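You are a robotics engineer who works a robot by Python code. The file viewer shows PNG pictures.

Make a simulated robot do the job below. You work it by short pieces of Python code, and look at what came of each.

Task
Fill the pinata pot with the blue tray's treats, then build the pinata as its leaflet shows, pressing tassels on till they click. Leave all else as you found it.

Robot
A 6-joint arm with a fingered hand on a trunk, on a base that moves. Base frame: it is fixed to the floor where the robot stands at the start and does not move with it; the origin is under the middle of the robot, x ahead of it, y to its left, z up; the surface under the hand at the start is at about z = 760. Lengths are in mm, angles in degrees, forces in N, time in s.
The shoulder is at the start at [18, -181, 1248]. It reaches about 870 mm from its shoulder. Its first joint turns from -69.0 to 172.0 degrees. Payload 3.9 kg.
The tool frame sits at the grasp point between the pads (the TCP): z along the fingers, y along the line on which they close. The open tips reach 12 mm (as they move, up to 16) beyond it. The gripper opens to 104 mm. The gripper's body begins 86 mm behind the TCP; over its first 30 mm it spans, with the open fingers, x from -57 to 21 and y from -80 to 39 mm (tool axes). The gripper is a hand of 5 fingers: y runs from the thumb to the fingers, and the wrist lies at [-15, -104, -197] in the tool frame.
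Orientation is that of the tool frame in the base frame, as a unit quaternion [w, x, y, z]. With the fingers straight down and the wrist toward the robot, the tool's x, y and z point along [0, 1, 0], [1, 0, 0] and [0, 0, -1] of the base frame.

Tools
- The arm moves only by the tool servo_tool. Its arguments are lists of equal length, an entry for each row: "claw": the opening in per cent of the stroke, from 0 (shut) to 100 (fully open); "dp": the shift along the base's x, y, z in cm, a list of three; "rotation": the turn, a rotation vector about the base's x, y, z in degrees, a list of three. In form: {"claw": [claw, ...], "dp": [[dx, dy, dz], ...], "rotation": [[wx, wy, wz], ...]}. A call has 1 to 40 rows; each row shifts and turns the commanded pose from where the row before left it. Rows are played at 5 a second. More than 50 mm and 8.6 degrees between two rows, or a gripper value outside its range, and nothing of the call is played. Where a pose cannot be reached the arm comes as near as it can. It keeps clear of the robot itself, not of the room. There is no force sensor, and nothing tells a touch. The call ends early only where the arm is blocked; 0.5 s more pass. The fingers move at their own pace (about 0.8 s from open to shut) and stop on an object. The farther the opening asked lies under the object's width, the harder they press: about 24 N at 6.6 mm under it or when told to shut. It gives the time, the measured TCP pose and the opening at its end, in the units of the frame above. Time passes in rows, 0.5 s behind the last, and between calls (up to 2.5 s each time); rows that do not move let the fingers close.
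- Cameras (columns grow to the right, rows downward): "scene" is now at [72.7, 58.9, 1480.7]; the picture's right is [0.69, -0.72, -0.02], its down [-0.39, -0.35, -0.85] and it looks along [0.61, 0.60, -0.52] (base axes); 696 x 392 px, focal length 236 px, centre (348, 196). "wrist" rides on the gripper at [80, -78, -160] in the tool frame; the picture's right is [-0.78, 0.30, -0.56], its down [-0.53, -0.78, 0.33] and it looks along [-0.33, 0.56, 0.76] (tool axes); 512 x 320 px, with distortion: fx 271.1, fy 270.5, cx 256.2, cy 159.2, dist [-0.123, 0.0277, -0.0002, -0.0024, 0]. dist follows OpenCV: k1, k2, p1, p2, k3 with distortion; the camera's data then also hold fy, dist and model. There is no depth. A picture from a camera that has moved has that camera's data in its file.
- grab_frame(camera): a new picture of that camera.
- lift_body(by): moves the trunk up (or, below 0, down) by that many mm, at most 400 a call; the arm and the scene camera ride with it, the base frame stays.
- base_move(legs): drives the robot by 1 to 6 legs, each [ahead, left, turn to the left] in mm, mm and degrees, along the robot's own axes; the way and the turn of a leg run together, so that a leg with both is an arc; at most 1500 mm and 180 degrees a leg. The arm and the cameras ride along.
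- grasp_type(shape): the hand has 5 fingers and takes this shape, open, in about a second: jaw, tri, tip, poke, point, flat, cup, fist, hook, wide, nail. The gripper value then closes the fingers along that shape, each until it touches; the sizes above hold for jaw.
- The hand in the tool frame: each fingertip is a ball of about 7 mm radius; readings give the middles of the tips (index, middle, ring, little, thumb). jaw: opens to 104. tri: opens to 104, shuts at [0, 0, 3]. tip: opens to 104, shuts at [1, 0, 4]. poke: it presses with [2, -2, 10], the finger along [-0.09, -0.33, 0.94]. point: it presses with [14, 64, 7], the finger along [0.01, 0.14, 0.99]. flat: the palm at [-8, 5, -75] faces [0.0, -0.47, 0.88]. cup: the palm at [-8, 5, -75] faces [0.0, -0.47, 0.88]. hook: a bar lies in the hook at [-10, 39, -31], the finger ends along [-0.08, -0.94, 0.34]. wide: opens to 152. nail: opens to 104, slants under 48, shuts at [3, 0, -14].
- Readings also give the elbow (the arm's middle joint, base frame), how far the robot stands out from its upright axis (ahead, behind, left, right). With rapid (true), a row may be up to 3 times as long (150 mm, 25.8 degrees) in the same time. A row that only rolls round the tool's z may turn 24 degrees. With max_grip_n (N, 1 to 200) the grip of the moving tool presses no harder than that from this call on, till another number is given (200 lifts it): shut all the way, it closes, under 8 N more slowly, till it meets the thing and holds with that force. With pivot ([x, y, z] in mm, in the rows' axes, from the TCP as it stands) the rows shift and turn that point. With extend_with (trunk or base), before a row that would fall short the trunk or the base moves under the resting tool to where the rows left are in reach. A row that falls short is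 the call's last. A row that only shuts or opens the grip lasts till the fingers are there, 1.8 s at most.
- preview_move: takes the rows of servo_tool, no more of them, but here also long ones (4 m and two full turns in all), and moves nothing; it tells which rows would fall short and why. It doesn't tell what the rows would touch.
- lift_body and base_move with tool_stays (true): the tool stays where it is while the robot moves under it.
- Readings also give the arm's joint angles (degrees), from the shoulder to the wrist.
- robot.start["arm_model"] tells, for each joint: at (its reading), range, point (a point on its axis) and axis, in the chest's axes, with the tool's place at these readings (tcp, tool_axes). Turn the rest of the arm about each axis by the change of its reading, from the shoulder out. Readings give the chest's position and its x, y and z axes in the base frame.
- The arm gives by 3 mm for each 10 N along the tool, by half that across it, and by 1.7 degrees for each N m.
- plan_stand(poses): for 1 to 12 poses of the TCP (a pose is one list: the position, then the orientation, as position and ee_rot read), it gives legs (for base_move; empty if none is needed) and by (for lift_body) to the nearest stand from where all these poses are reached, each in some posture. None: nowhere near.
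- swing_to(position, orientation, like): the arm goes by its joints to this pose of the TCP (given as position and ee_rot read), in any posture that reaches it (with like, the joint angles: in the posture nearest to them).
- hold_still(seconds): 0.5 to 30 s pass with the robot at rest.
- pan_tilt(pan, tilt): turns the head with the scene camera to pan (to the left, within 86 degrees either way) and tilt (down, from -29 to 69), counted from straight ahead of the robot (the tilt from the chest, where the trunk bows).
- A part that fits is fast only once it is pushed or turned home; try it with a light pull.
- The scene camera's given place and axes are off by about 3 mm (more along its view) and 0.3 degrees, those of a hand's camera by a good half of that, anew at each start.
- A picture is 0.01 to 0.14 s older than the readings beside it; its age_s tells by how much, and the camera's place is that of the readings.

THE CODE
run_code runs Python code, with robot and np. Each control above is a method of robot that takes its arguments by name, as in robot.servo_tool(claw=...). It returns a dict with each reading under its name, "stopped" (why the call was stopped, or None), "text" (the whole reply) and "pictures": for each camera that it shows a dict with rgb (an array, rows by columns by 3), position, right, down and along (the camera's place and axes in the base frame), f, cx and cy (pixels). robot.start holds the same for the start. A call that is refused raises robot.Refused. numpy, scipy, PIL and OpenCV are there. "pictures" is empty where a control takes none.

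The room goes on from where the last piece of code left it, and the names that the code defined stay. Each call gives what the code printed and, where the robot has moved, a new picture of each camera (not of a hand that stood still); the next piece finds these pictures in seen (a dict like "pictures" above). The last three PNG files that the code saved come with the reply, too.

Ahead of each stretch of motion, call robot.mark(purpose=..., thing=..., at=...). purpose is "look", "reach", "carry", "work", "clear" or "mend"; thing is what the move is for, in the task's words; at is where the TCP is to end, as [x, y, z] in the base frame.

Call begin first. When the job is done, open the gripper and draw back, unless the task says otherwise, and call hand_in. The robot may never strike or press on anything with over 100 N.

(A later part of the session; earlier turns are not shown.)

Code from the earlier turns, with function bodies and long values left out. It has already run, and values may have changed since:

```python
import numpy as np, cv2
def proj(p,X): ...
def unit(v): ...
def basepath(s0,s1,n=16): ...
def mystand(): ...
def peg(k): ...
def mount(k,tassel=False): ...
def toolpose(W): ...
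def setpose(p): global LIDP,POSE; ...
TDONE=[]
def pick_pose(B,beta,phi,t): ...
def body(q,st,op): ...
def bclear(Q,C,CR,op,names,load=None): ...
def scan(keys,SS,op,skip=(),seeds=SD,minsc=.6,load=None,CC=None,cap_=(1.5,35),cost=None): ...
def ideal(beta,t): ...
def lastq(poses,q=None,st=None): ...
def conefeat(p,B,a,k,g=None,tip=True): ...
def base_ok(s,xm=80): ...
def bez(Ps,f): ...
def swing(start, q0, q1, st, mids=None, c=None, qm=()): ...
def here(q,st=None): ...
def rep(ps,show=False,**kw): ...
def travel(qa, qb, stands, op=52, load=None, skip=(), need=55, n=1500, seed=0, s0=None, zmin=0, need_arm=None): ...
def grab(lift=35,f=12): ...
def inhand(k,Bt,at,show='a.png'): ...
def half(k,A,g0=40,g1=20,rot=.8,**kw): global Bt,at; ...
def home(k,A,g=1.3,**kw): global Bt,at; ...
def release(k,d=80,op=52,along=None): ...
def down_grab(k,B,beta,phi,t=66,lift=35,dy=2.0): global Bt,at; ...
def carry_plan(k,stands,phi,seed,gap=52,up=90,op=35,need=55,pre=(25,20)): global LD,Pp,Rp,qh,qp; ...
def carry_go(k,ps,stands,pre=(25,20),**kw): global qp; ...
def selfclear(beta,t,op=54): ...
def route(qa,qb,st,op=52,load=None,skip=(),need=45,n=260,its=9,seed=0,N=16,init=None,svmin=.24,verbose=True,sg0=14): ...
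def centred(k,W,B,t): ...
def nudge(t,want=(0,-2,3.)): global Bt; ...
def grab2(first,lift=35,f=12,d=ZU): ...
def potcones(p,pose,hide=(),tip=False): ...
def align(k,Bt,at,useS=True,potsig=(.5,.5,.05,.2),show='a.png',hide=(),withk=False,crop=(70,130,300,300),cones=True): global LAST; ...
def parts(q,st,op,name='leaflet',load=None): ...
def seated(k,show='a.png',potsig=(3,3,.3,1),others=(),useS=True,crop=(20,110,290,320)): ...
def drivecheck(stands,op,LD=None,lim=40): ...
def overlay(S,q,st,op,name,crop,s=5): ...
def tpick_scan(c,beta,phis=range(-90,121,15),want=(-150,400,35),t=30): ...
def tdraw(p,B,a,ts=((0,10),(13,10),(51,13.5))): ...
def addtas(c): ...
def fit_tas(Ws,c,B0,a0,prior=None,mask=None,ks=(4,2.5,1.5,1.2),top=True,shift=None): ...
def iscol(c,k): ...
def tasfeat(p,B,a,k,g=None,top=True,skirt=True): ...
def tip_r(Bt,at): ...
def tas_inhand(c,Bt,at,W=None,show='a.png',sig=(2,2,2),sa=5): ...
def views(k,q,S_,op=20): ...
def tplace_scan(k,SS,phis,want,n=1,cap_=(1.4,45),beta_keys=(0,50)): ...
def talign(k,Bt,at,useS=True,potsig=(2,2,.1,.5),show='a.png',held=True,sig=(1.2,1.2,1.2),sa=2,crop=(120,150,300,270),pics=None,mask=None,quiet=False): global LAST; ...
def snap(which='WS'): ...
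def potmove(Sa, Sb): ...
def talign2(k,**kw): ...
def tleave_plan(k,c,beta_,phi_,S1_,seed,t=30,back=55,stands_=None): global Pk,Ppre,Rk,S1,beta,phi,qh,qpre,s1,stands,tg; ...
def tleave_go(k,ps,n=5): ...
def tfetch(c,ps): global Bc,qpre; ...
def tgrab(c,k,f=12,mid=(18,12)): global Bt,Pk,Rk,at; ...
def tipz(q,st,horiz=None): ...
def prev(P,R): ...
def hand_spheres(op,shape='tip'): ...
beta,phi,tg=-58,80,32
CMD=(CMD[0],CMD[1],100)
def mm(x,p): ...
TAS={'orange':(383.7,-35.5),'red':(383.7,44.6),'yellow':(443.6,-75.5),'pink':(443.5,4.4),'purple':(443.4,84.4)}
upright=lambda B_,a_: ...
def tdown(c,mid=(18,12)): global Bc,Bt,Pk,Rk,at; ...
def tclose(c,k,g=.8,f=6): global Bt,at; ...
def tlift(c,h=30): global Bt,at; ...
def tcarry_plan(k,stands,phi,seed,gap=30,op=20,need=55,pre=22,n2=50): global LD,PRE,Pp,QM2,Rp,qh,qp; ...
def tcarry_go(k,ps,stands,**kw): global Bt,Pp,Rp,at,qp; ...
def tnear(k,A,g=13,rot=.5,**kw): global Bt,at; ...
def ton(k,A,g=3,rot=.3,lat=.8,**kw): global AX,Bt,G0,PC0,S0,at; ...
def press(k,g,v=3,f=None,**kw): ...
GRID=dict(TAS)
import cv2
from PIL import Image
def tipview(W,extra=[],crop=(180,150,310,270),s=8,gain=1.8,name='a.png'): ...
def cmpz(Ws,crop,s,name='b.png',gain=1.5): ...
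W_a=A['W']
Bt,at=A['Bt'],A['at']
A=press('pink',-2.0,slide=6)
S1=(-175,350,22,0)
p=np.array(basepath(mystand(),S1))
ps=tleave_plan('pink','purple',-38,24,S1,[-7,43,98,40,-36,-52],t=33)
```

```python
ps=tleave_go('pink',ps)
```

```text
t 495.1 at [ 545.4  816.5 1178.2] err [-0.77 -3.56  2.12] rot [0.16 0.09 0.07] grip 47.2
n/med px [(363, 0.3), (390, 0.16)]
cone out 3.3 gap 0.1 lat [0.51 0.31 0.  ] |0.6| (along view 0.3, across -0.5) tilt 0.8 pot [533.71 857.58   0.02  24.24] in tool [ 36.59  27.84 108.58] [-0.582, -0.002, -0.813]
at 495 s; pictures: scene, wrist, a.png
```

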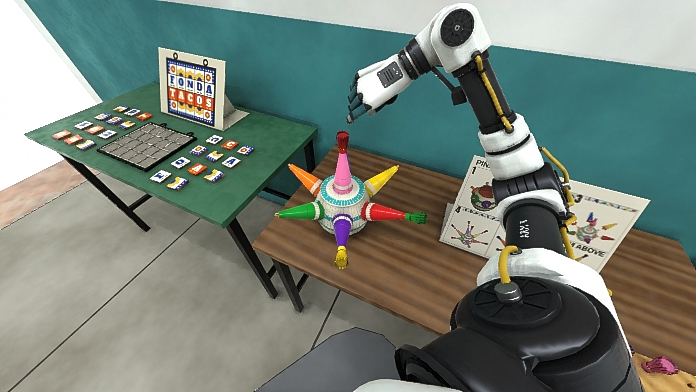

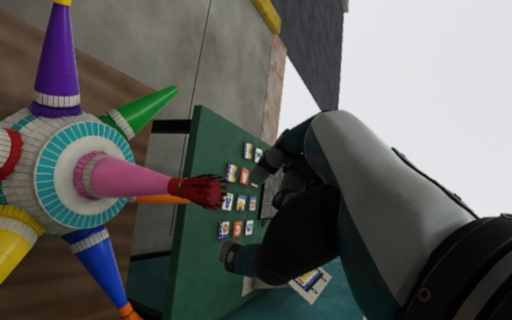

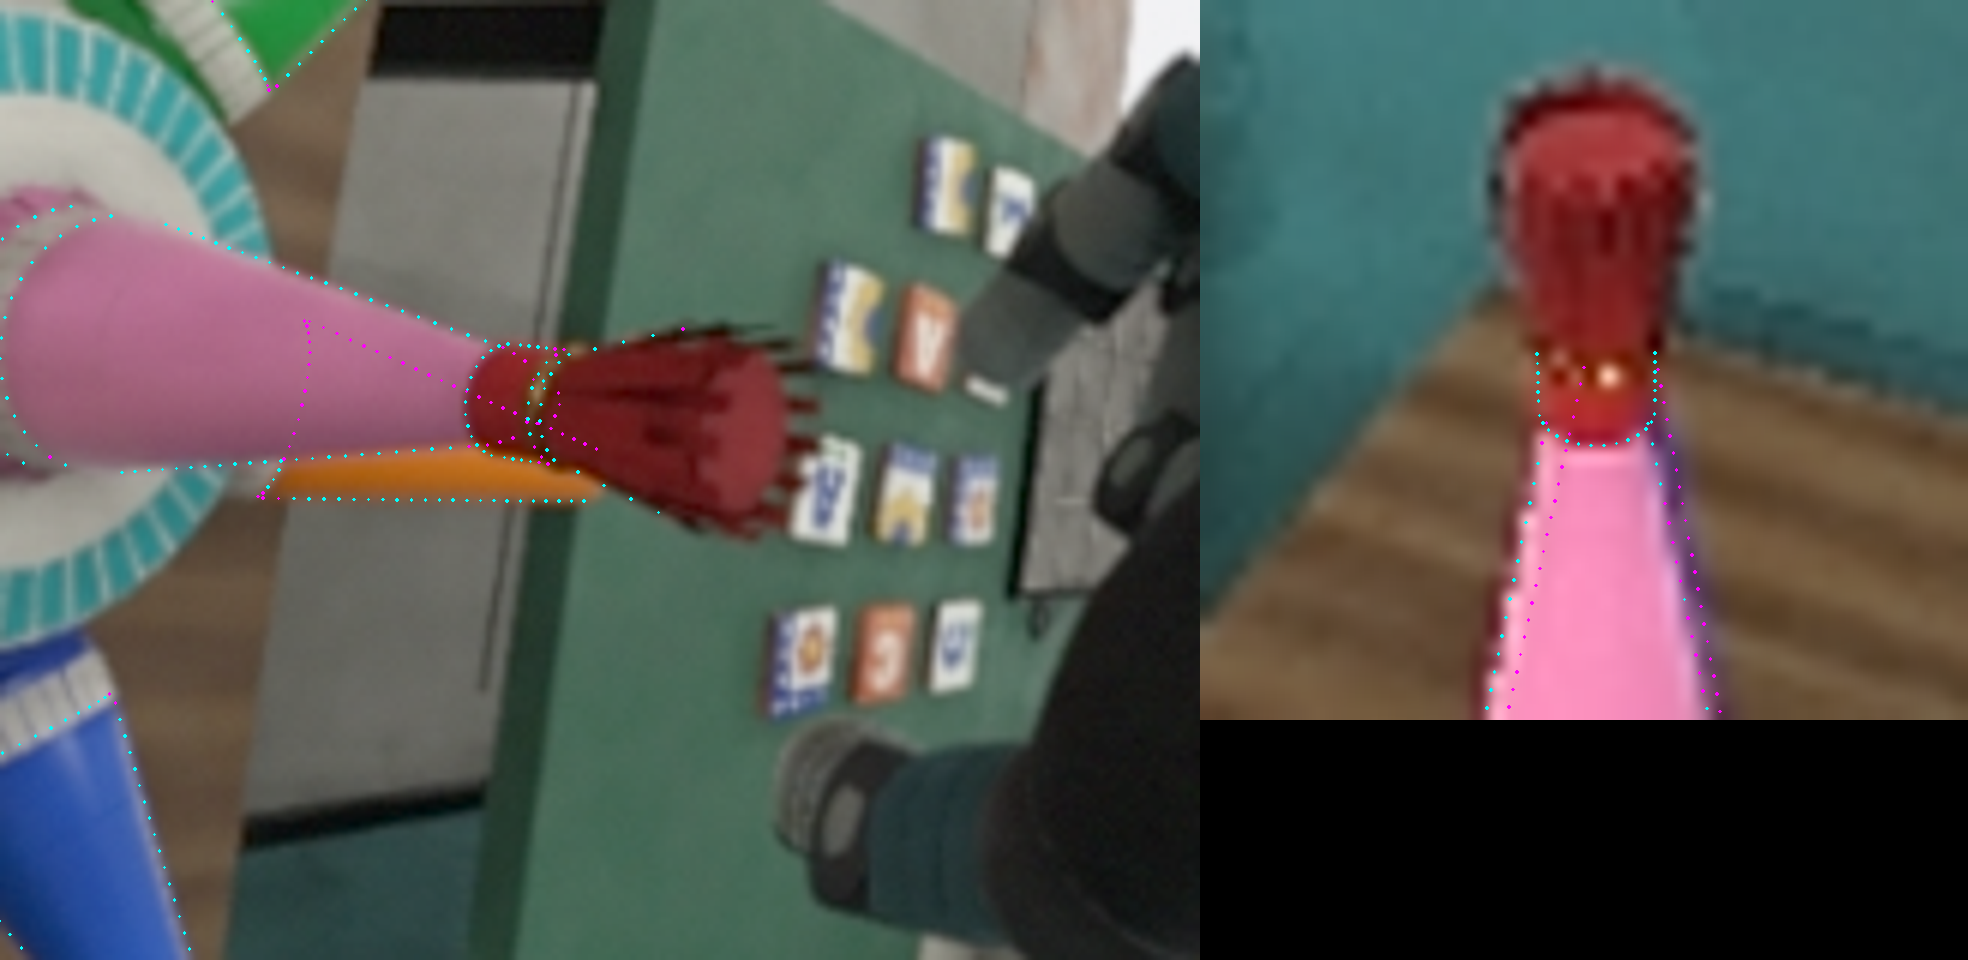

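```python
tfetch('purple',ps);print(TAS['purple'],GRID['purple'])
```

```text
t 497.1 at [631.3 757.  989.3] err [-2.01 -2.68  1.76] rot [-0.13  0.02 -0.05] grip 47.2
drive clear {'pot': 62, 'pegs': 82, 'c_yellow': 66, 'c_red': 70, 'c_pink': 61, 'leaflet': 73}
base [-176.9, 349.2, 22.2] tcp [437.8, 102.4, 990.1] t 499.9 grip 47.2
rows 7 ikerr 0.0001 margin 35 maxdq 9 qend [-13.  53. 108.  35. -38. -32.] clear {'t_purple': (35, 6, 'hand'), 't_pink': (56, 6, 'hand')}
  sv min 0.28 j2 min 53
t 502.4 at [428.   92.4 864.1] err [ 1.64 -0.59  0.27] rot [-0.33  0.16  0.08] grip 47.2
n/med px [(43, 0.11)]
purple [442.89  83.79 766.81] [0.78 0.16 0.68 0.34 0.46]
(np.float64(442.8886053223343), np.float64(83.79353937836065)) (443.4, 84.4)
at 502 s; pictures: scene, wrist, a.png
```

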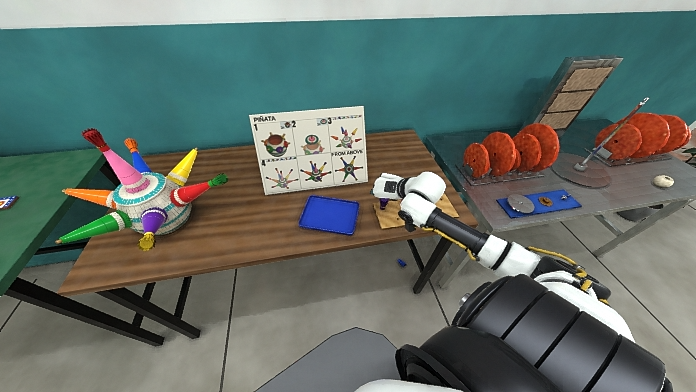

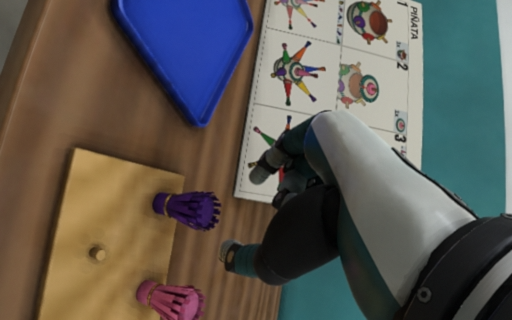

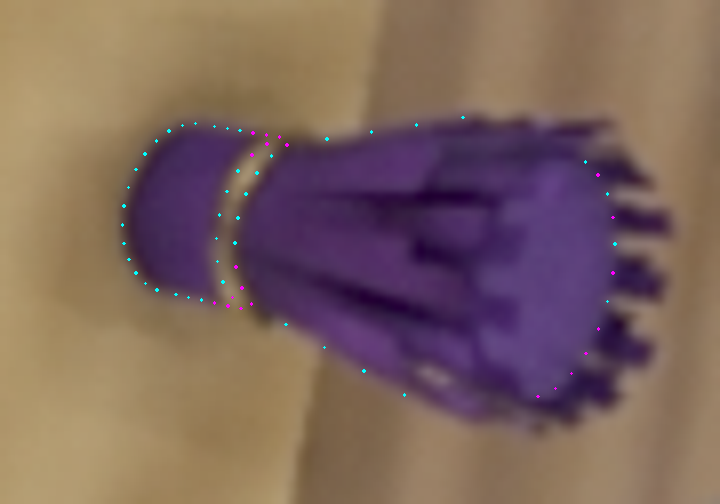

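```python
S_floor3=seen['scene']
TAS['purple']=(443.3,84.2);tdown('purple');W=snap('W');print(toolpose(W)[0]-CMD[0])
tipview(W,[((0,-1,3.3),(255,255,255))]+[(Bt+t*at,(0,255,255)) for t in (0,12,22,33,45)],name='a.png')
```

```text
rows 5 ikerr 0.0000 margin 37 maxdq 5 qend [ -6.  42.  96.  39. -36. -48.] clear {'table': (31, 4, 'hand'), 't_purple': (-1, 4, 'hand'), 't_pink': (34, 4, 'hand')}
  sv min 0.38 j2 min 42
t 503.9 at [442.4  86.6 801.3] err [ 0.3   0.68 -0.46] rot [-0.22  0.14  0.11] grip 47.2
n/med px [(42, 0.12)]
[442.64  84.38 766.  ] [0.72 0.13 0.47] off centre: across 1.6, y -1.6, along 1.0 by command [ 0. -1.  3.]
[-1.53  2.6  -1.17]
at 504 s; pictures: scene, wrist, a.png
```

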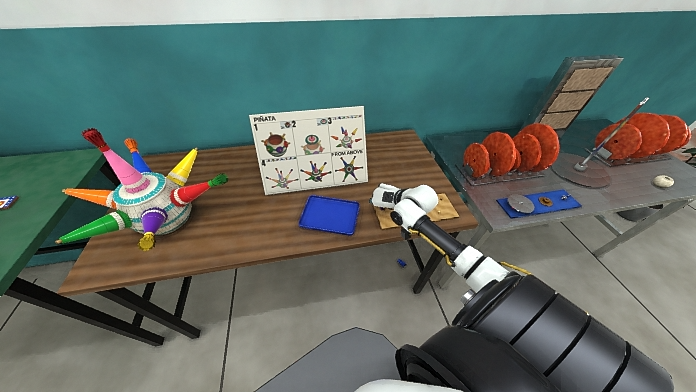

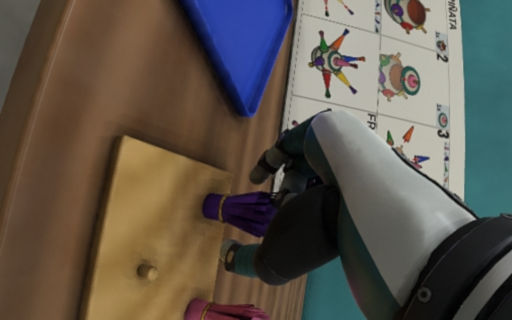

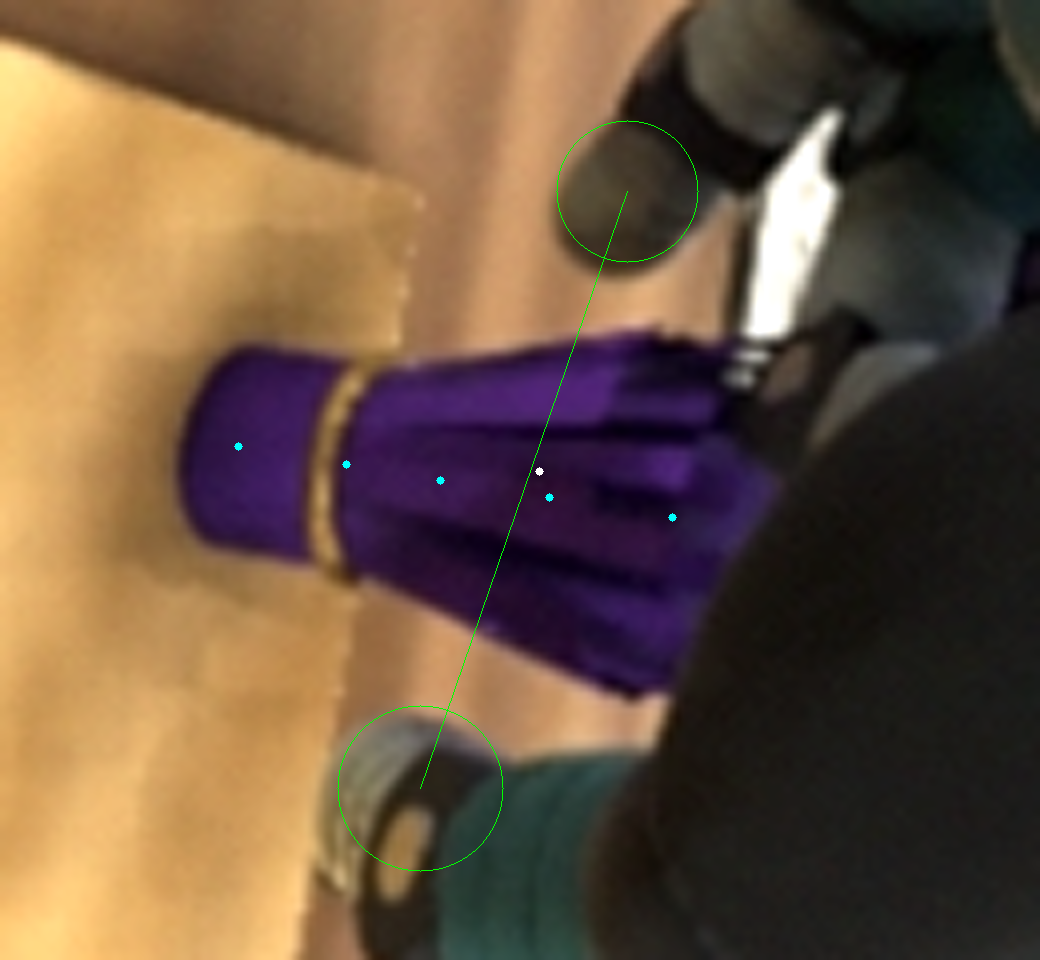

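```python
e=unit(np.cross([0,1,0],at));e=e*np.sign(e[2]);print(e)
Bt_=Bt.copy();dd=Bt+tg*at-np.array((0,-1,3.3));al=dd@at
Bt=np.array((0,-1,3.3))+1.4*e+(0,-.8,0)-(tg-al)*at
W=tclose('purple','yellow',g=1);tipview(W,[((0,-1,3.3),(255,255,255))],name='b.png')
```

```text
[-0.79  0.    0.61]
t 505.9 at [443.4  85.1 801.5] err [ 0.41  0.52 -0.27] rot [-0.22  0.14  0.11] grip 17.8
[[0.1, 16.8, 4.4], [-8.1, -3.3, -53.3], [-25.0, -6.9, -60.1], [-36.2, -7.9, -66.0], [-0.8, -14.6, 2.9]]
at 506 s; pictures: scene, wrist, b.png
```

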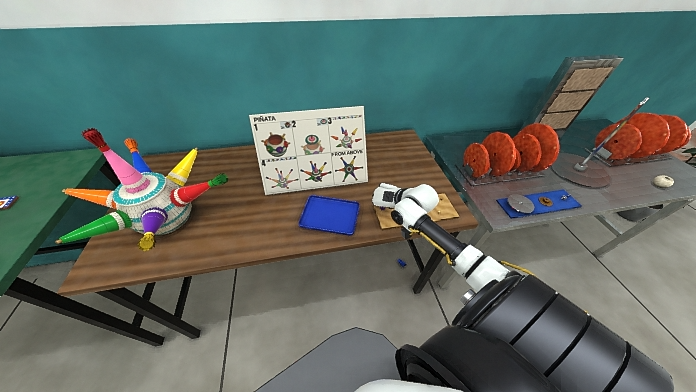

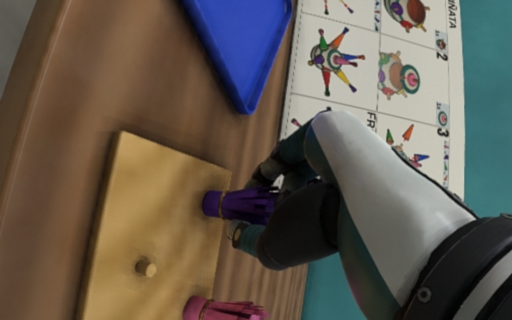

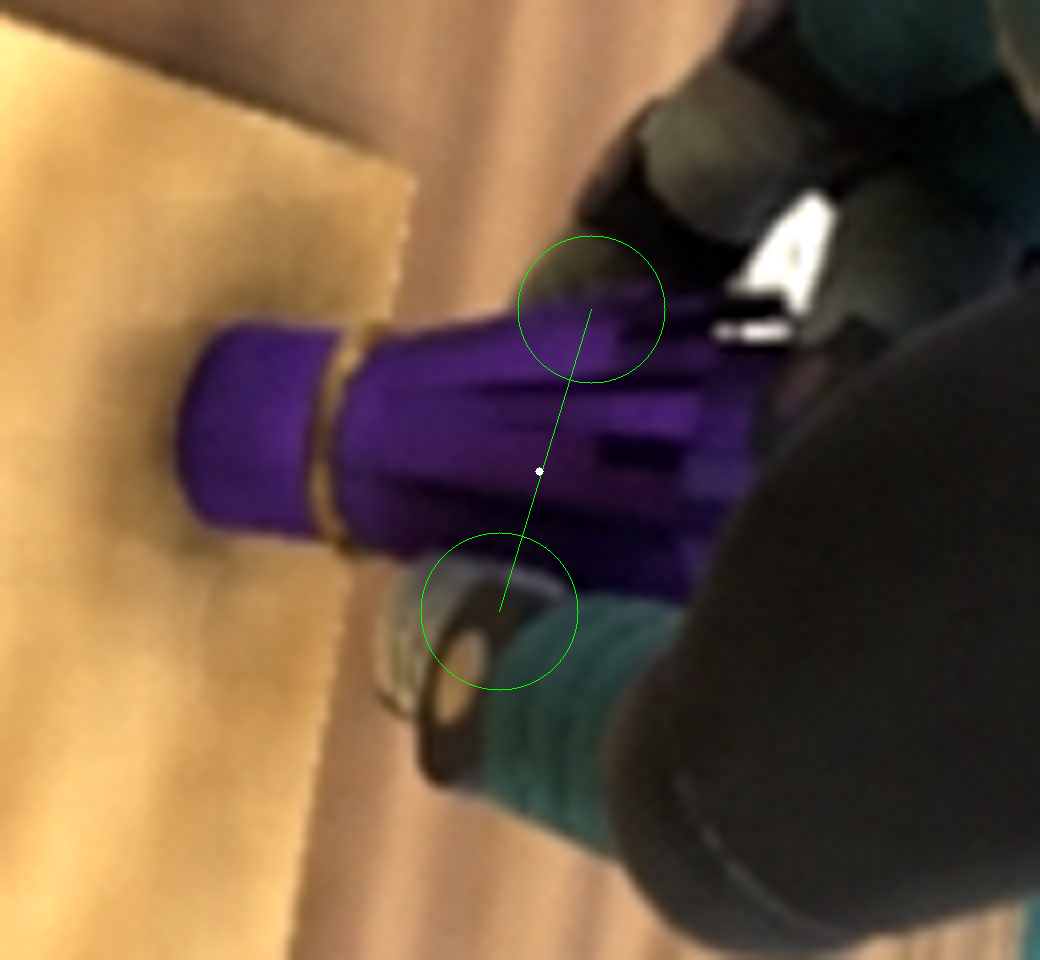

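```python
at=unit(at+np.array([0,.06,0]))
tlift('purple');print(Bt,at,Bt+tg*at)
SSy=[(x,y,h,0) for x in range(0,81,20) for y in range(400,701,25) for h in range(40,91,5) if base_ok((x,y))]
tplace_scan('yellow',SSy,range(10,61,10),(40,500,55),n=2)
```

```text
t 507.6 at [441.1  85.2 831.7] err [-1.89  0.62 -0.07] rot [-0.33  0.31  0.2 ] grip 17.7
[[0.1, 16.8, 4.4], [-8.3, -1.6, -58.2], [-25.1, -5.5, -65.1], [-36.8, -6.0, -70.8], [-0.8, -14.6, 2.9]]
n/med px [(42, 0.16)]
in tool [19.87 -1.04 28.96] [-0.609, 0.033, -0.792] turned 1.5 grasp [ 1.59 -0.06  5.19] sd [0.79 0.16 0.49 0.69 1.05] tips t,r (array([32.1, 86.2, 32.8]), array([ 9.8, 24. ,  7.7]))
[19.87 -1.04 28.96] [-0.61  0.03 -0.79] [-0.24  0.04  2.81]
10 (0.73, 1.08, 76, 'wall', (80, 575, 65, 0), [20, 62, 80, 72, -95, 39]) free [22, 52] between 48 scene-axis 99 dist 769
10 (0.7, 1.04, 77, 'wall', (80, 650, 60, 0), [14, 67, 83, 79, -91, 35]) free [27, 57] between 44 scene-axis 102 dist 759
20 (0.92, 1.33, 91, 'wall', (80, 575, 60, 0), [24, 55, 83, 67, -92, 32]) free [23, 52] between 38 scene-axis 99 dist 767
20 (0.9, 1.3, 89, 'leaflet', (80, 500, 65, 0), [30, 51, 78, 60, -93, 33]) free [22, 47] between 43 scene-axis 96 dist 783
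30 (0.99, 1.41, 95, 'leaflet', (60, 525, 55, 0), [41, 38, 71, 51, -92, 16]) free [23, 52] between 32 scene-axis 97 dist 790
30 (0.99, 1.43, 95, 'leaflet', (80, 475, 55, 0), [44, 30, 70, 44, -93, 18]) free [22, 47] between 35 scene-axis 94 dist 788
40 (1.0, 1.58, 71, 'leaflet', (60, 500, 55, 0), [38, 38, 74, 55, -84, 12]) free [27, 52] between 24 scene-axis 96 dist 796
40 (0.99, 1.6, 71, 'leaflet', (60, 525, 55, 0), [34, 42, 78, 60, -83, 13]) free [27, 52] between 22 scene-axis 97 dist 790
50 (1.0, 1.46, 46, 'leaflet', (40, 500, 55, 0), [37, 41, 71, 63, -76, 2]) free [28, 57] between 14 scene-axis 97 dist 810
50 (1.0, 1.7, 47, 'leaflet', (60, 500, 55, 0), [32, 42, 79, 64, -75, 6]) free [28, 52] between 14 scene-axis 96 dist 796
at 508 s; pictures: scene, wrist, a.png
```

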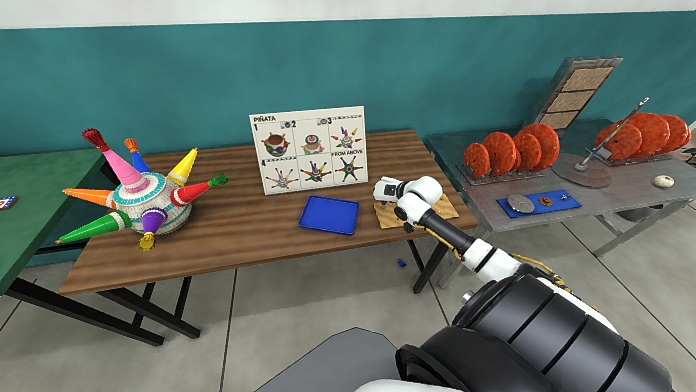

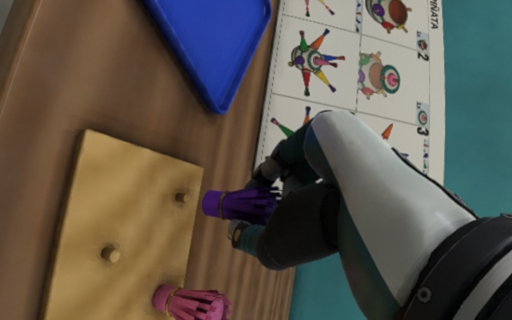

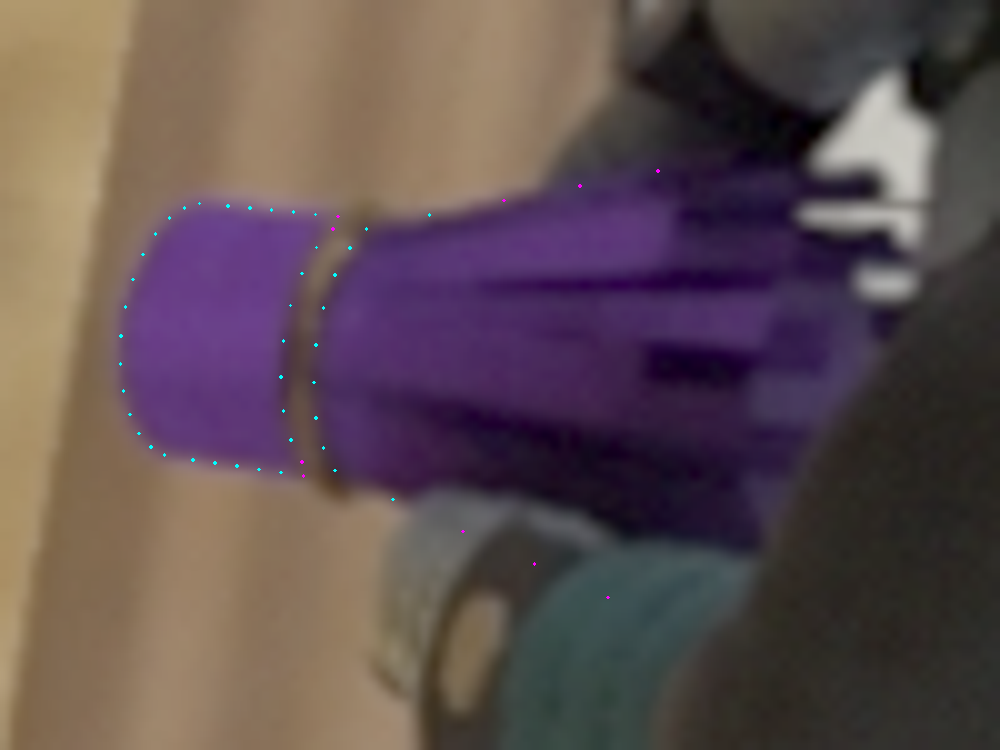

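```python
phi=26;stands=[(66,545,58,0)]
p=np.array(basepath(mystand(),stands[0]));print(p[::max(1,len(p)//6)].round(),all(base_ok(s,85) for s in p))
ps=tcarry_plan('yellow',stands,phi,[30,48,78,60,-92,25],need=65,n2=60)
```

```text
[[-177.  349.   22.    2.]
 [-138.  366.   27.    2.]
 [-101.  386.   32.    1.]
 [ -65.  409.   37.    1.]
 [ -32.  435.   41.    1.]
 [  -1.  463.   46.    1.]
 [  28.  494.   51.    0.]
 [  54.  528.   56.    0.]] True
qp [ 37.  47.  71.  59. -94.  19.] [0.39] [750.72 702.73 954.26]
travel [ 23.  54. 109.  63. -96.   4.] cost 633 clear 65 sv 0.35 here [ 398.  139. 1014.] there [ 655.  711. 1012.]
drive {'leaflet': (63, 'hand'), 'c_yellow': (75, 'load')} maxx 66 legs 566 tcp end [ 655.48  711.06 1011.75]
route cost 336 len 336 sv 0.35 clear [ 55.  60.  66.  72.  79.  86.  93. 102. 111. 122. 134. 147. 161. 177. 193. 211.]
rows 11 ikerr 0.0002 margin 19 maxdq 9 qend [ 23.  54. 109.  63. -96.   4.] clear {'table': (42, 0, 'load'), 't_pink': (49, 0, 'load')}
  sv min 0.35 j2 min 48
route cost 298 len 298 sv 0.35 clear [75. 72. 68. 67. 67. 68. 70. 70. 70. 69. 67. 62. 55. 45. 32. 20.]
rows 9 ikerr 0.0002 margin 16 maxdq 6 qend [ 37.  47.  71.  59. -94.  19.] clear {'c_yellow': (20, 8, 'load')}
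  sv min 0.36 j2 min 47
[[ 660  708 1009   24   54  107   64  -96    3]
 [ 671  701 1007   26   55  103   67  -97    2]
 [ 687  694 1014   29   55   97   69  -98    4]
 [ 705  690 1019   31   55   92   69  -99    8]
 [ 720  690 1015   34   54   87   67  -98   12]
 [ 735  694 1001   35   52   81   64  -97   15]
 [ 744  698  979   36   50   76   61  -96   17]
 [ 749  701  961   37   48   73   60  -94   19]
 [ 751  703  954   37   47   71   59  -94   19]]
at 508 s; pictures: none, as the robot has not moved
```

```python
A=tcarry_go('yellow',ps,stands)
```

```text
t 510.7 at [ 397.6  142.5 1014.4] err [-0.31 -0.21 -0.3 ] rot [0.06 0.12 0.34] grip 17.7
drive clear {'leaflet': 68, 'c_red': 89, 'c_yellow': 81, 'pot': 117, 'pegs': 113}
base [68.4, 545.7, 57.8] tcp [655.7, 715.2, 1013.3] t 513.8 grip 18.3
n/med px [(43, 0.32)]
in tool [20.01 -2.07 28.48] [-0.619, 0.056, -0.783] turned 1.5 grasp [ 1.43 -0.39  4.99] sd [0.36 0.2  0.68 0.82 1.03] tips t,r (array([32.2, 85.4, 31.9]), array([ 9.4, 24.9,  8.8]))
route cost 294 len 294 sv 0.35 clear [79. 71. 65. 62. 60. 60. 61. 62. 63. 63. 62. 58. 52. 42. 31. 20.]
rows 9 ikerr 0.0002 margin 19 maxdq 6 qend [ 35.  48.  74.  59. -93.  21.] clear {'c_yellow': (20, 8, 'load')}
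  sv min 0.36 j2 min 48
t 516.7 at [749.3 700.5 955.4] err [-1.37 -2.56  1.29] rot [-0.06 -0.19  0.12] grip 17.6
n/med px [(229, 0.22), (437, 0.16)]
cone out 3.0 gap 29.4 lat [-0.32  0.61  1.3 ] |1.5| (along view -1.4, across 0.3) tilt 1.8 pot [535.46 856.88   0.02  24.07] in tool [21.33 -1.91 25.96] [-0.624, 0.021, -0.781]
at 517 s; pictures: scene, wrist, a.png
```

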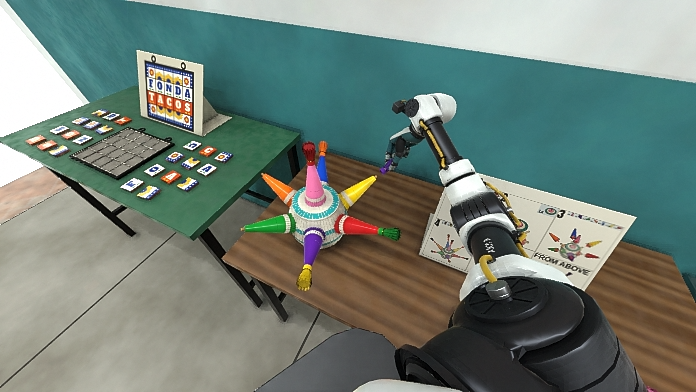

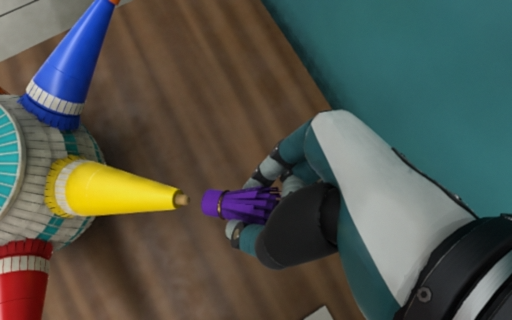

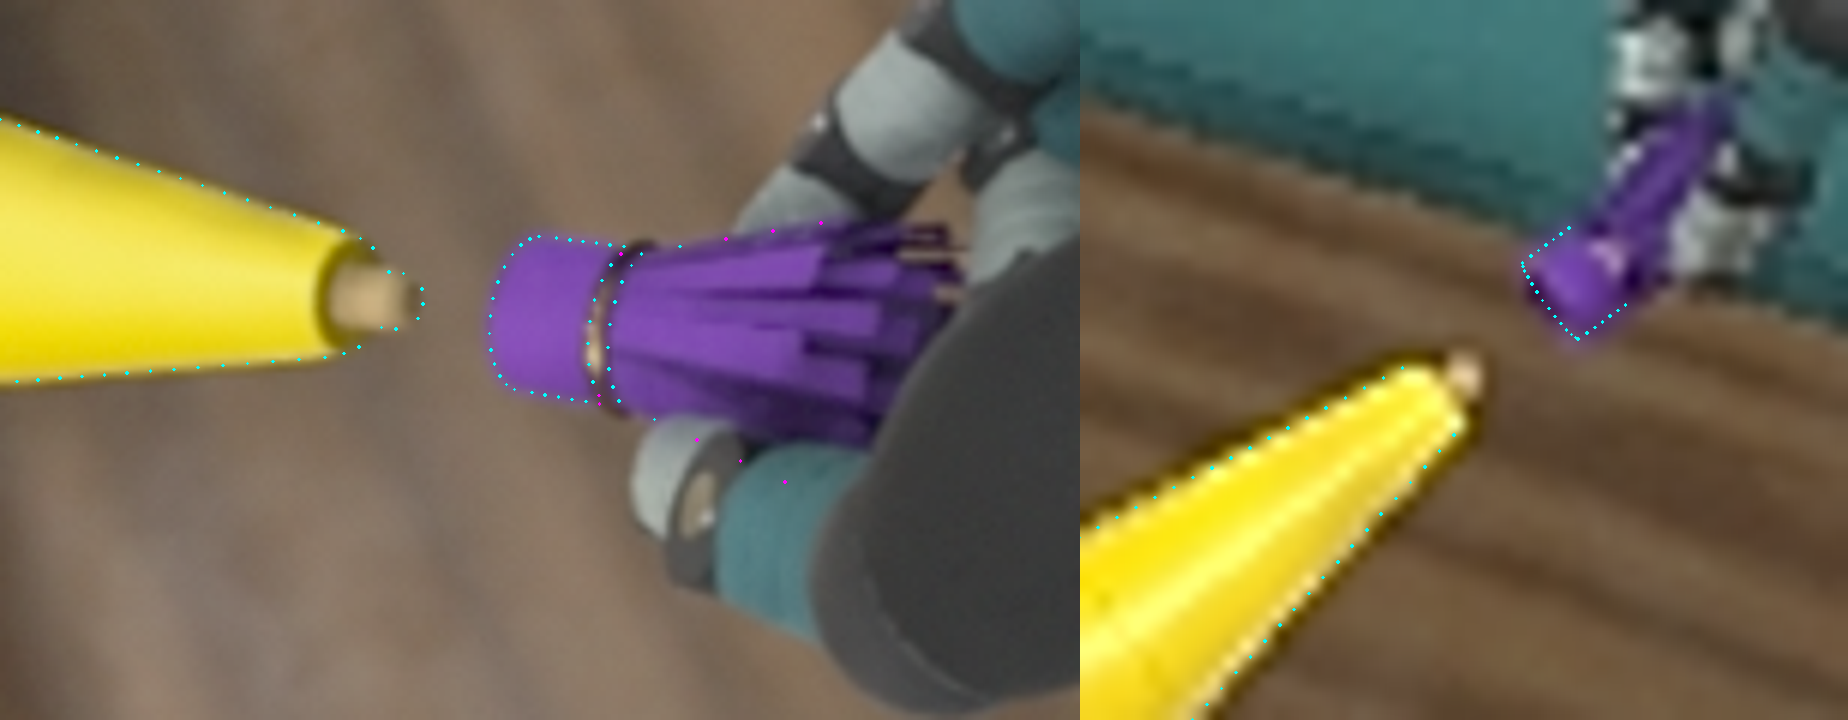

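```python
A=tnear('yellow',A)
```

```text
t 517.7 at [739.9 711.  946. ] err [ 0.55 -0.48  0.33] rot [ 0.15  0.34 -0.38] grip 17.6
n/med px [(216, 0.2), (442, 0.15)]
cone out 2.8 gap 13.8 lat [-0.74  0.31  1.67] |1.9| (along view -1.9, across -0.2) tilt 1.2 pot [534.91 857.09  -0.    24.04] in tool [21.76 -2.31 24.93] [-0.624, 0.019, -0.781]
at 518 s; pictures: scene, wrist, a.png
```

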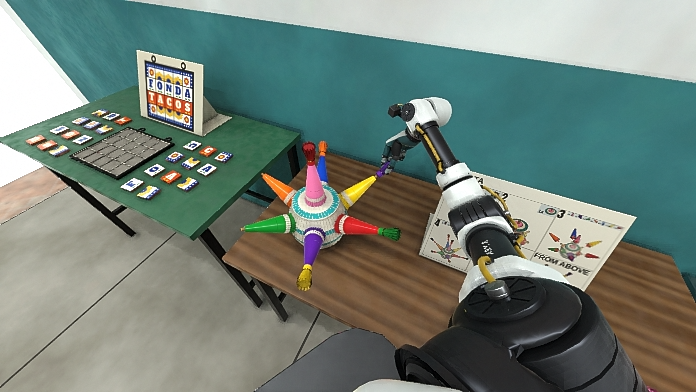

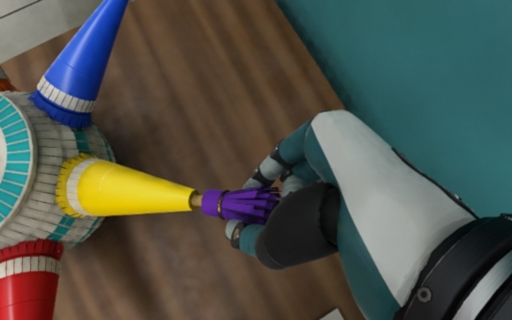

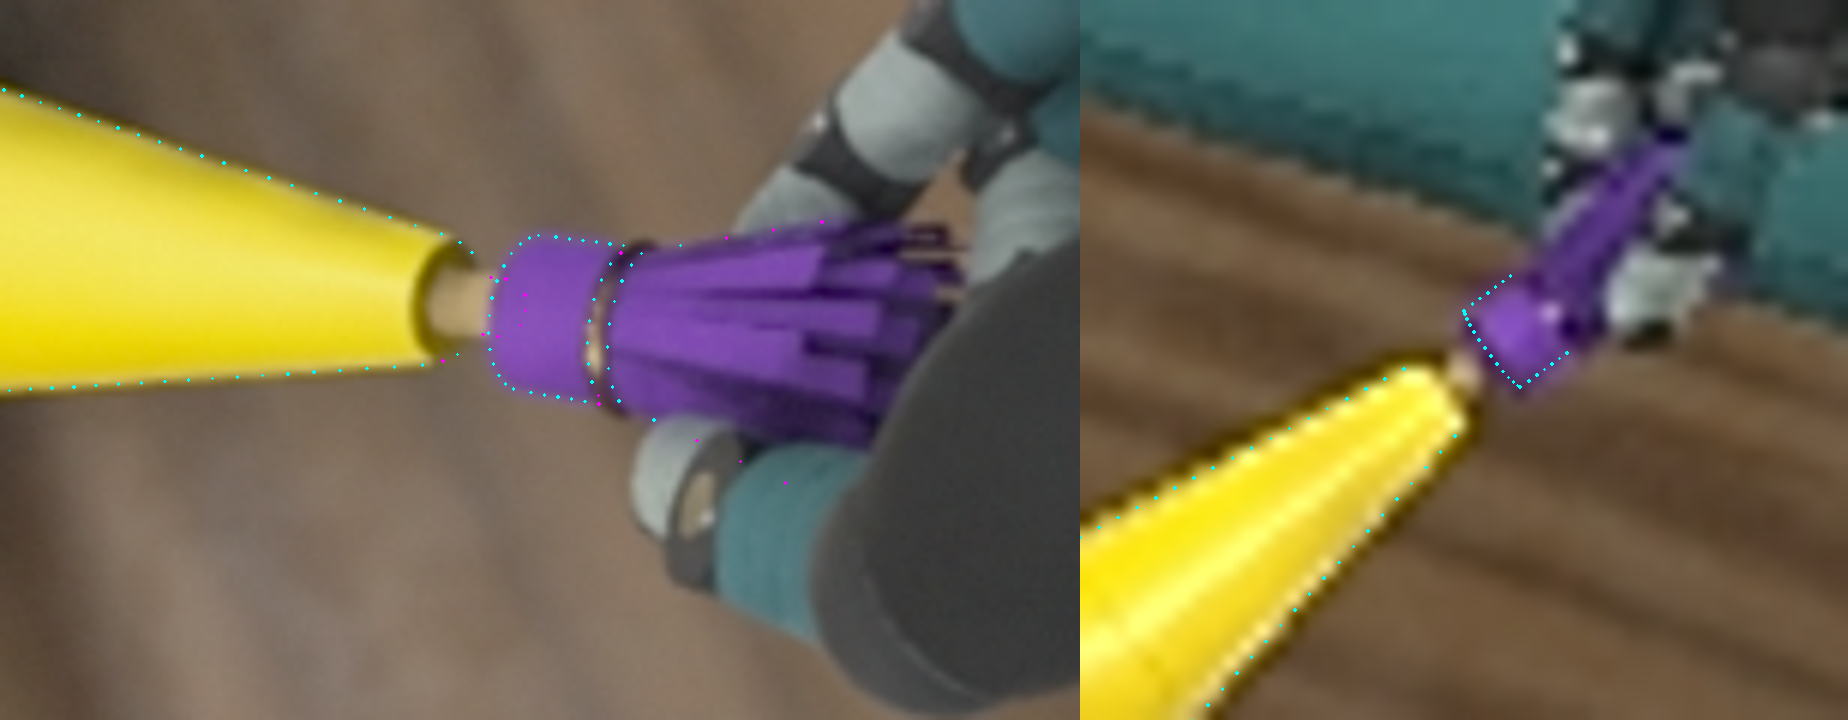

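```python
from scipy.ndimage import map_coordinates
def avgpic(cam,n=6):
    Ps=[robot.grab_frame(camera=cam)['pictures'][cam] for _ in range(n)];P0=dict(Ps[0]);P0['rgb']=np.mean([p['rgb'].astype(float) for p in Ps],0);return P0
def strip(S,Bk,ak,ts,w=22,step=.25):
    # resample the picture along an axis: rows = across (mm at the axis), columns = along
    C=np.array(S['position']);v=unit(Bk+125*ak-C);n=unit(np.cross(ak,v));us=np.arange(-w,w+.01,step)
    X=Bk+ts[None,:,None]*ak+us[:,None,None]*n;px=np.array(proj(S,X.reshape(-1,3))).reshape(len(us),len(ts),2)
    return np.stack([map_coordinates(S['rgb'][...,c].astype(float),[px[...,1],px[...,0]],order=3) for c in range(3)],-1),us,n
S=A['S'];Sa=avgpic('scene');S2=dict(S);S2['rgb']=Sa['rgb']
Bk,ak=peg('yellow');ts=np.arange(70,175,.25);im,us,n=strip(S2,Bk,ak,ts);print(n,A['v'])
Image.fromarray(cv2.resize(np.clip(im*1.3,0,255).astype(np.uint8),None,fx=4,fy=4)).save('a.png')
for t0,t1,name in [(80,90,'y'),(95,105,'y'),(108,118,'y'),(138,143,'p'),(141,146,'p')]:
    pr=im[:,(ts>=t0)&(ts<t1)].mean(1);f=(pr[:,0]+pr[:,1])/2-pr[:,2] if name=='y' else pr[:,2]-pr[:,1]
    L=pr@[.3,.59,.11]
    b=np.linspace(f[:8].mean(),f[-8:].mean(),len(f));g=f-b;h=g.max()/2;i=np.where(g>h)[0]
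    print(t0,name,'half-max',us[i[0]],us[i[-1]],'mid',(us[i[0]]+us[i[-1]])/2,'centroid %.2f'%((np.clip(g-.15*g.max(),0,999)*us).sum()/np.clip(g-.15*g.max(),0,999).sum()))
```

```text
[0.28 0.8  0.52] [ 0.35 -0.24 -0.9 ]
80 y half-max -12.5 14.5 mid 1.0 centroid 1.39
95 y half-max -10.5 12.0 mid 0.75 centroid 1.10
108 y half-max -9.25 9.75 mid 0.25 centroid 0.43
138 p half-max -9.0 10.25 mid 0.625 centroid 0.70
141 p half-max -9.5 10.25 mid 0.375 centroid 0.56
at 518 s; pictures: a.png
```

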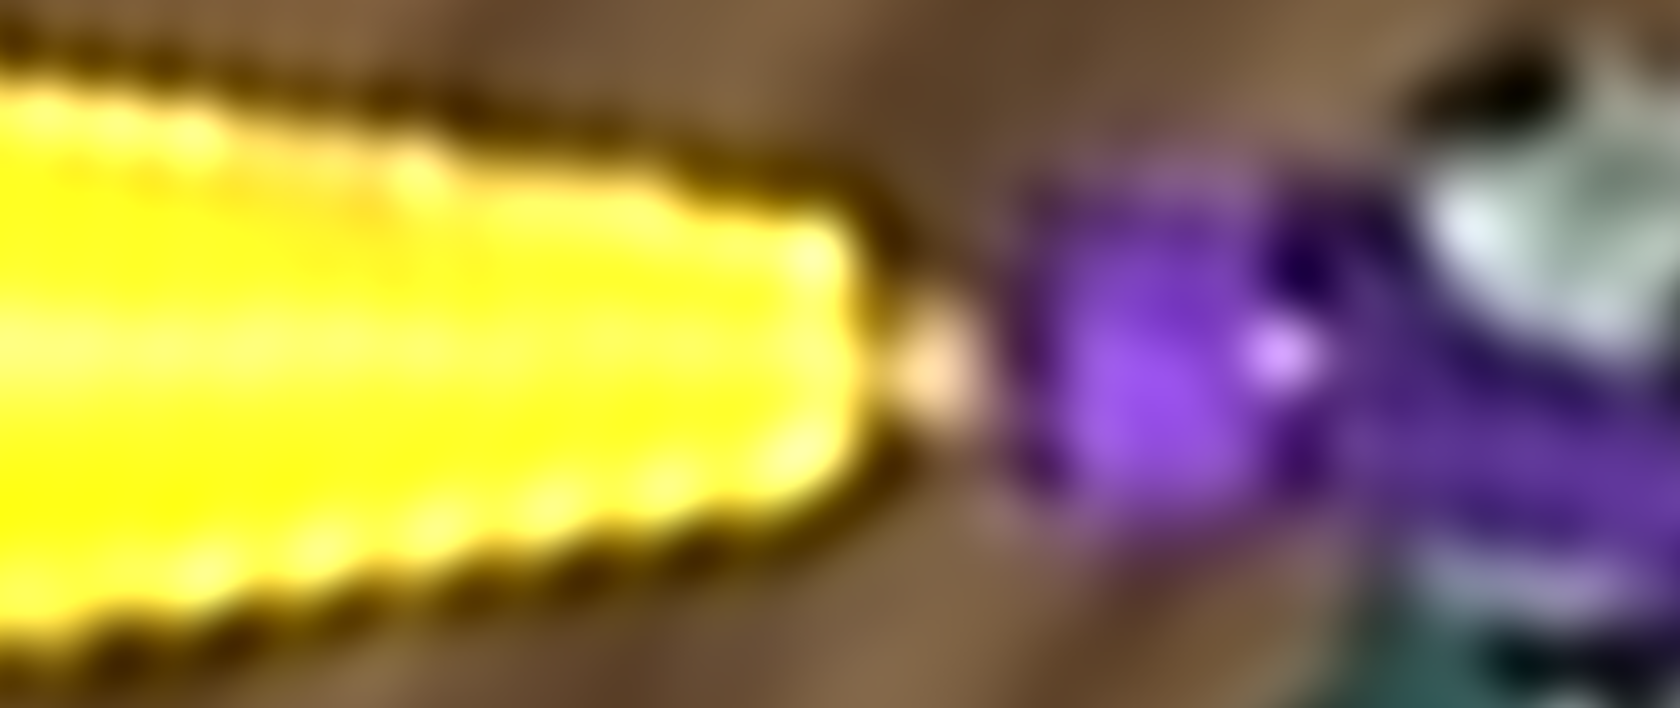

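```python
A=ton('yellow',A,lat=.5)
```

```text
t 518.7 at [731.  715.5 941.5] err [-0.89 -1.73  1.26] rot [ 0.23  0.36 -0.15] grip 17.6
n/med px [(211, 0.24), (435, 0.16)]
cone out 2.7 gap 3.0 lat [-0.72  0.6   2.02] |2.2| (along view -2.2, across 0.1) tilt 1.4 pot [534.55 857.06   0.03  24.1 ] in tool [22.57 -2.63 24.09] [-0.638, 0.02, -0.77]
[1.6, 17.1, 4.0] [1.1, -16.0, 3.1]
at 519 s; pictures: scene, wrist, a.png
```

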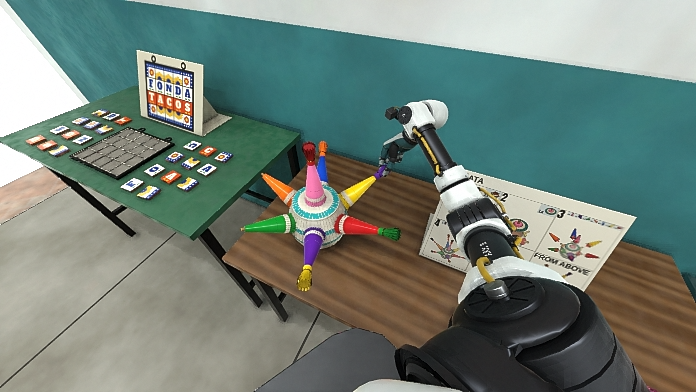

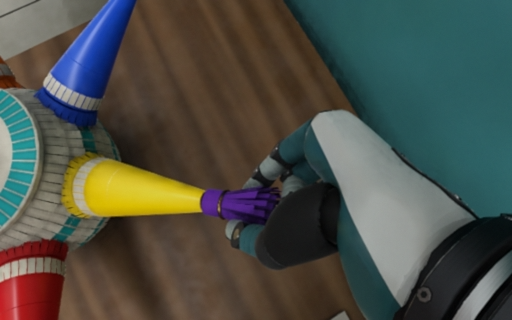

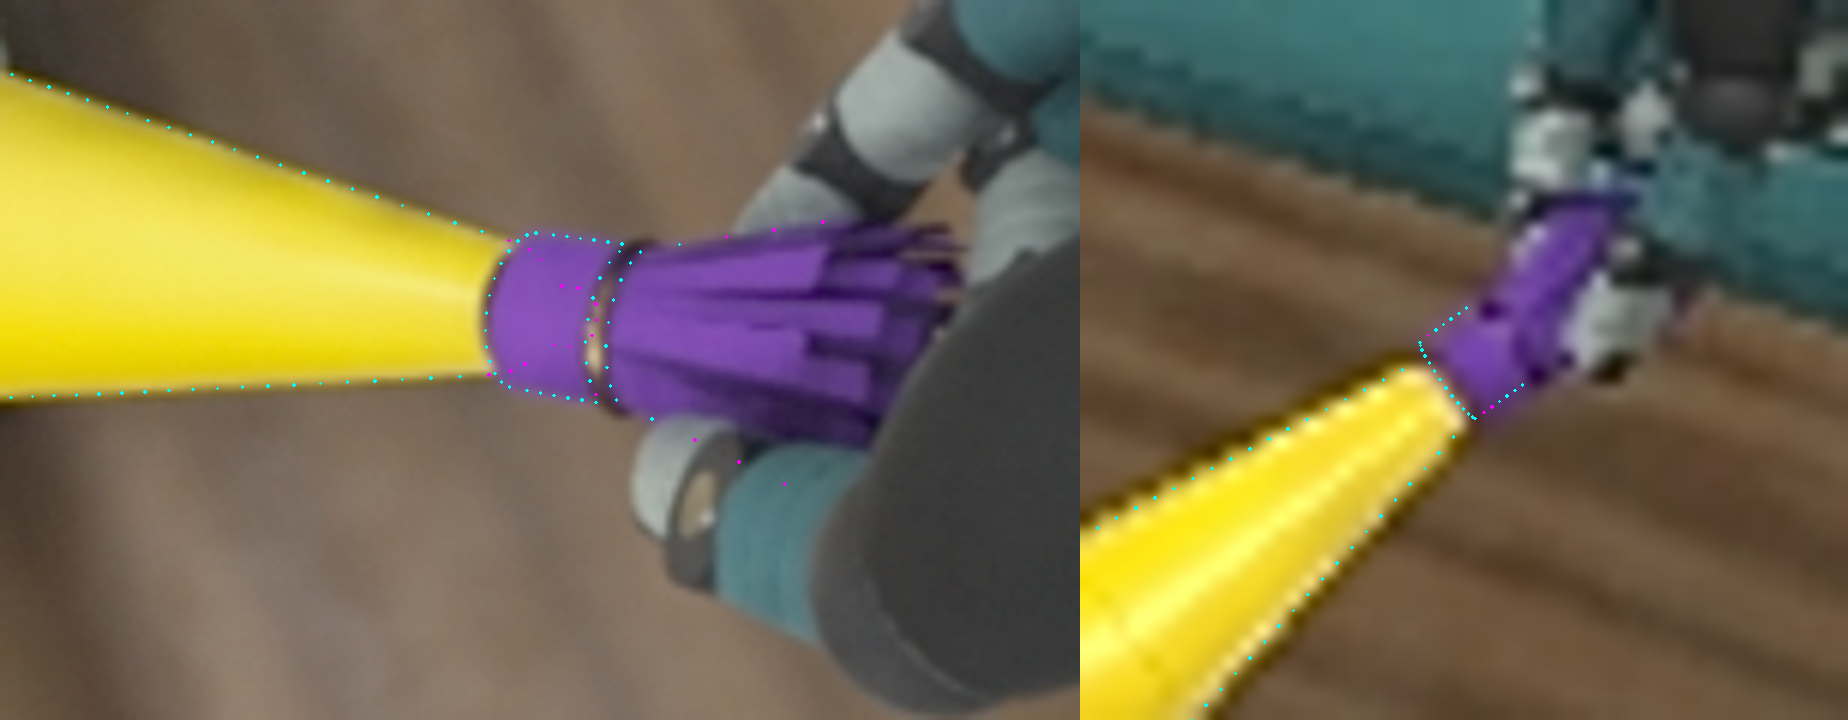

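```python
Bt=np.array([21.0,-2.0,26.5]);at=unit(A['at']+at);W_0=A['W']
A=press('yellow',-4.5,f=11);W_a=A['W']
```

```text
t 519.4 at [727.8 717.9 940.1] err [ 1.43 -3.3   3.03] rot [ 0.22  0.19 -0.37] grip 18.1
n/med px [(208, 0.23), (437, 0.17)]
cone out 2.8 gap 1.2 lat [-0.71  0.66  2.08] |2.3| (along view -2.3, across 0.1) tilt 0.4 pot [534.65 857.37   0.01  24.07] in tool [21.04 -2.66 23.08] [-0.626, 0.025, -0.779]
commanded -4.5 held back 4.1 [[0.4, 16.0, 3.9], [-8.3, -1.6, -58.2]] [-0.1, -15.1, 2.3] cone end in tool [20.14 -1.81 25.34]
at 519 s; pictures: scene, wrist, a.png
```

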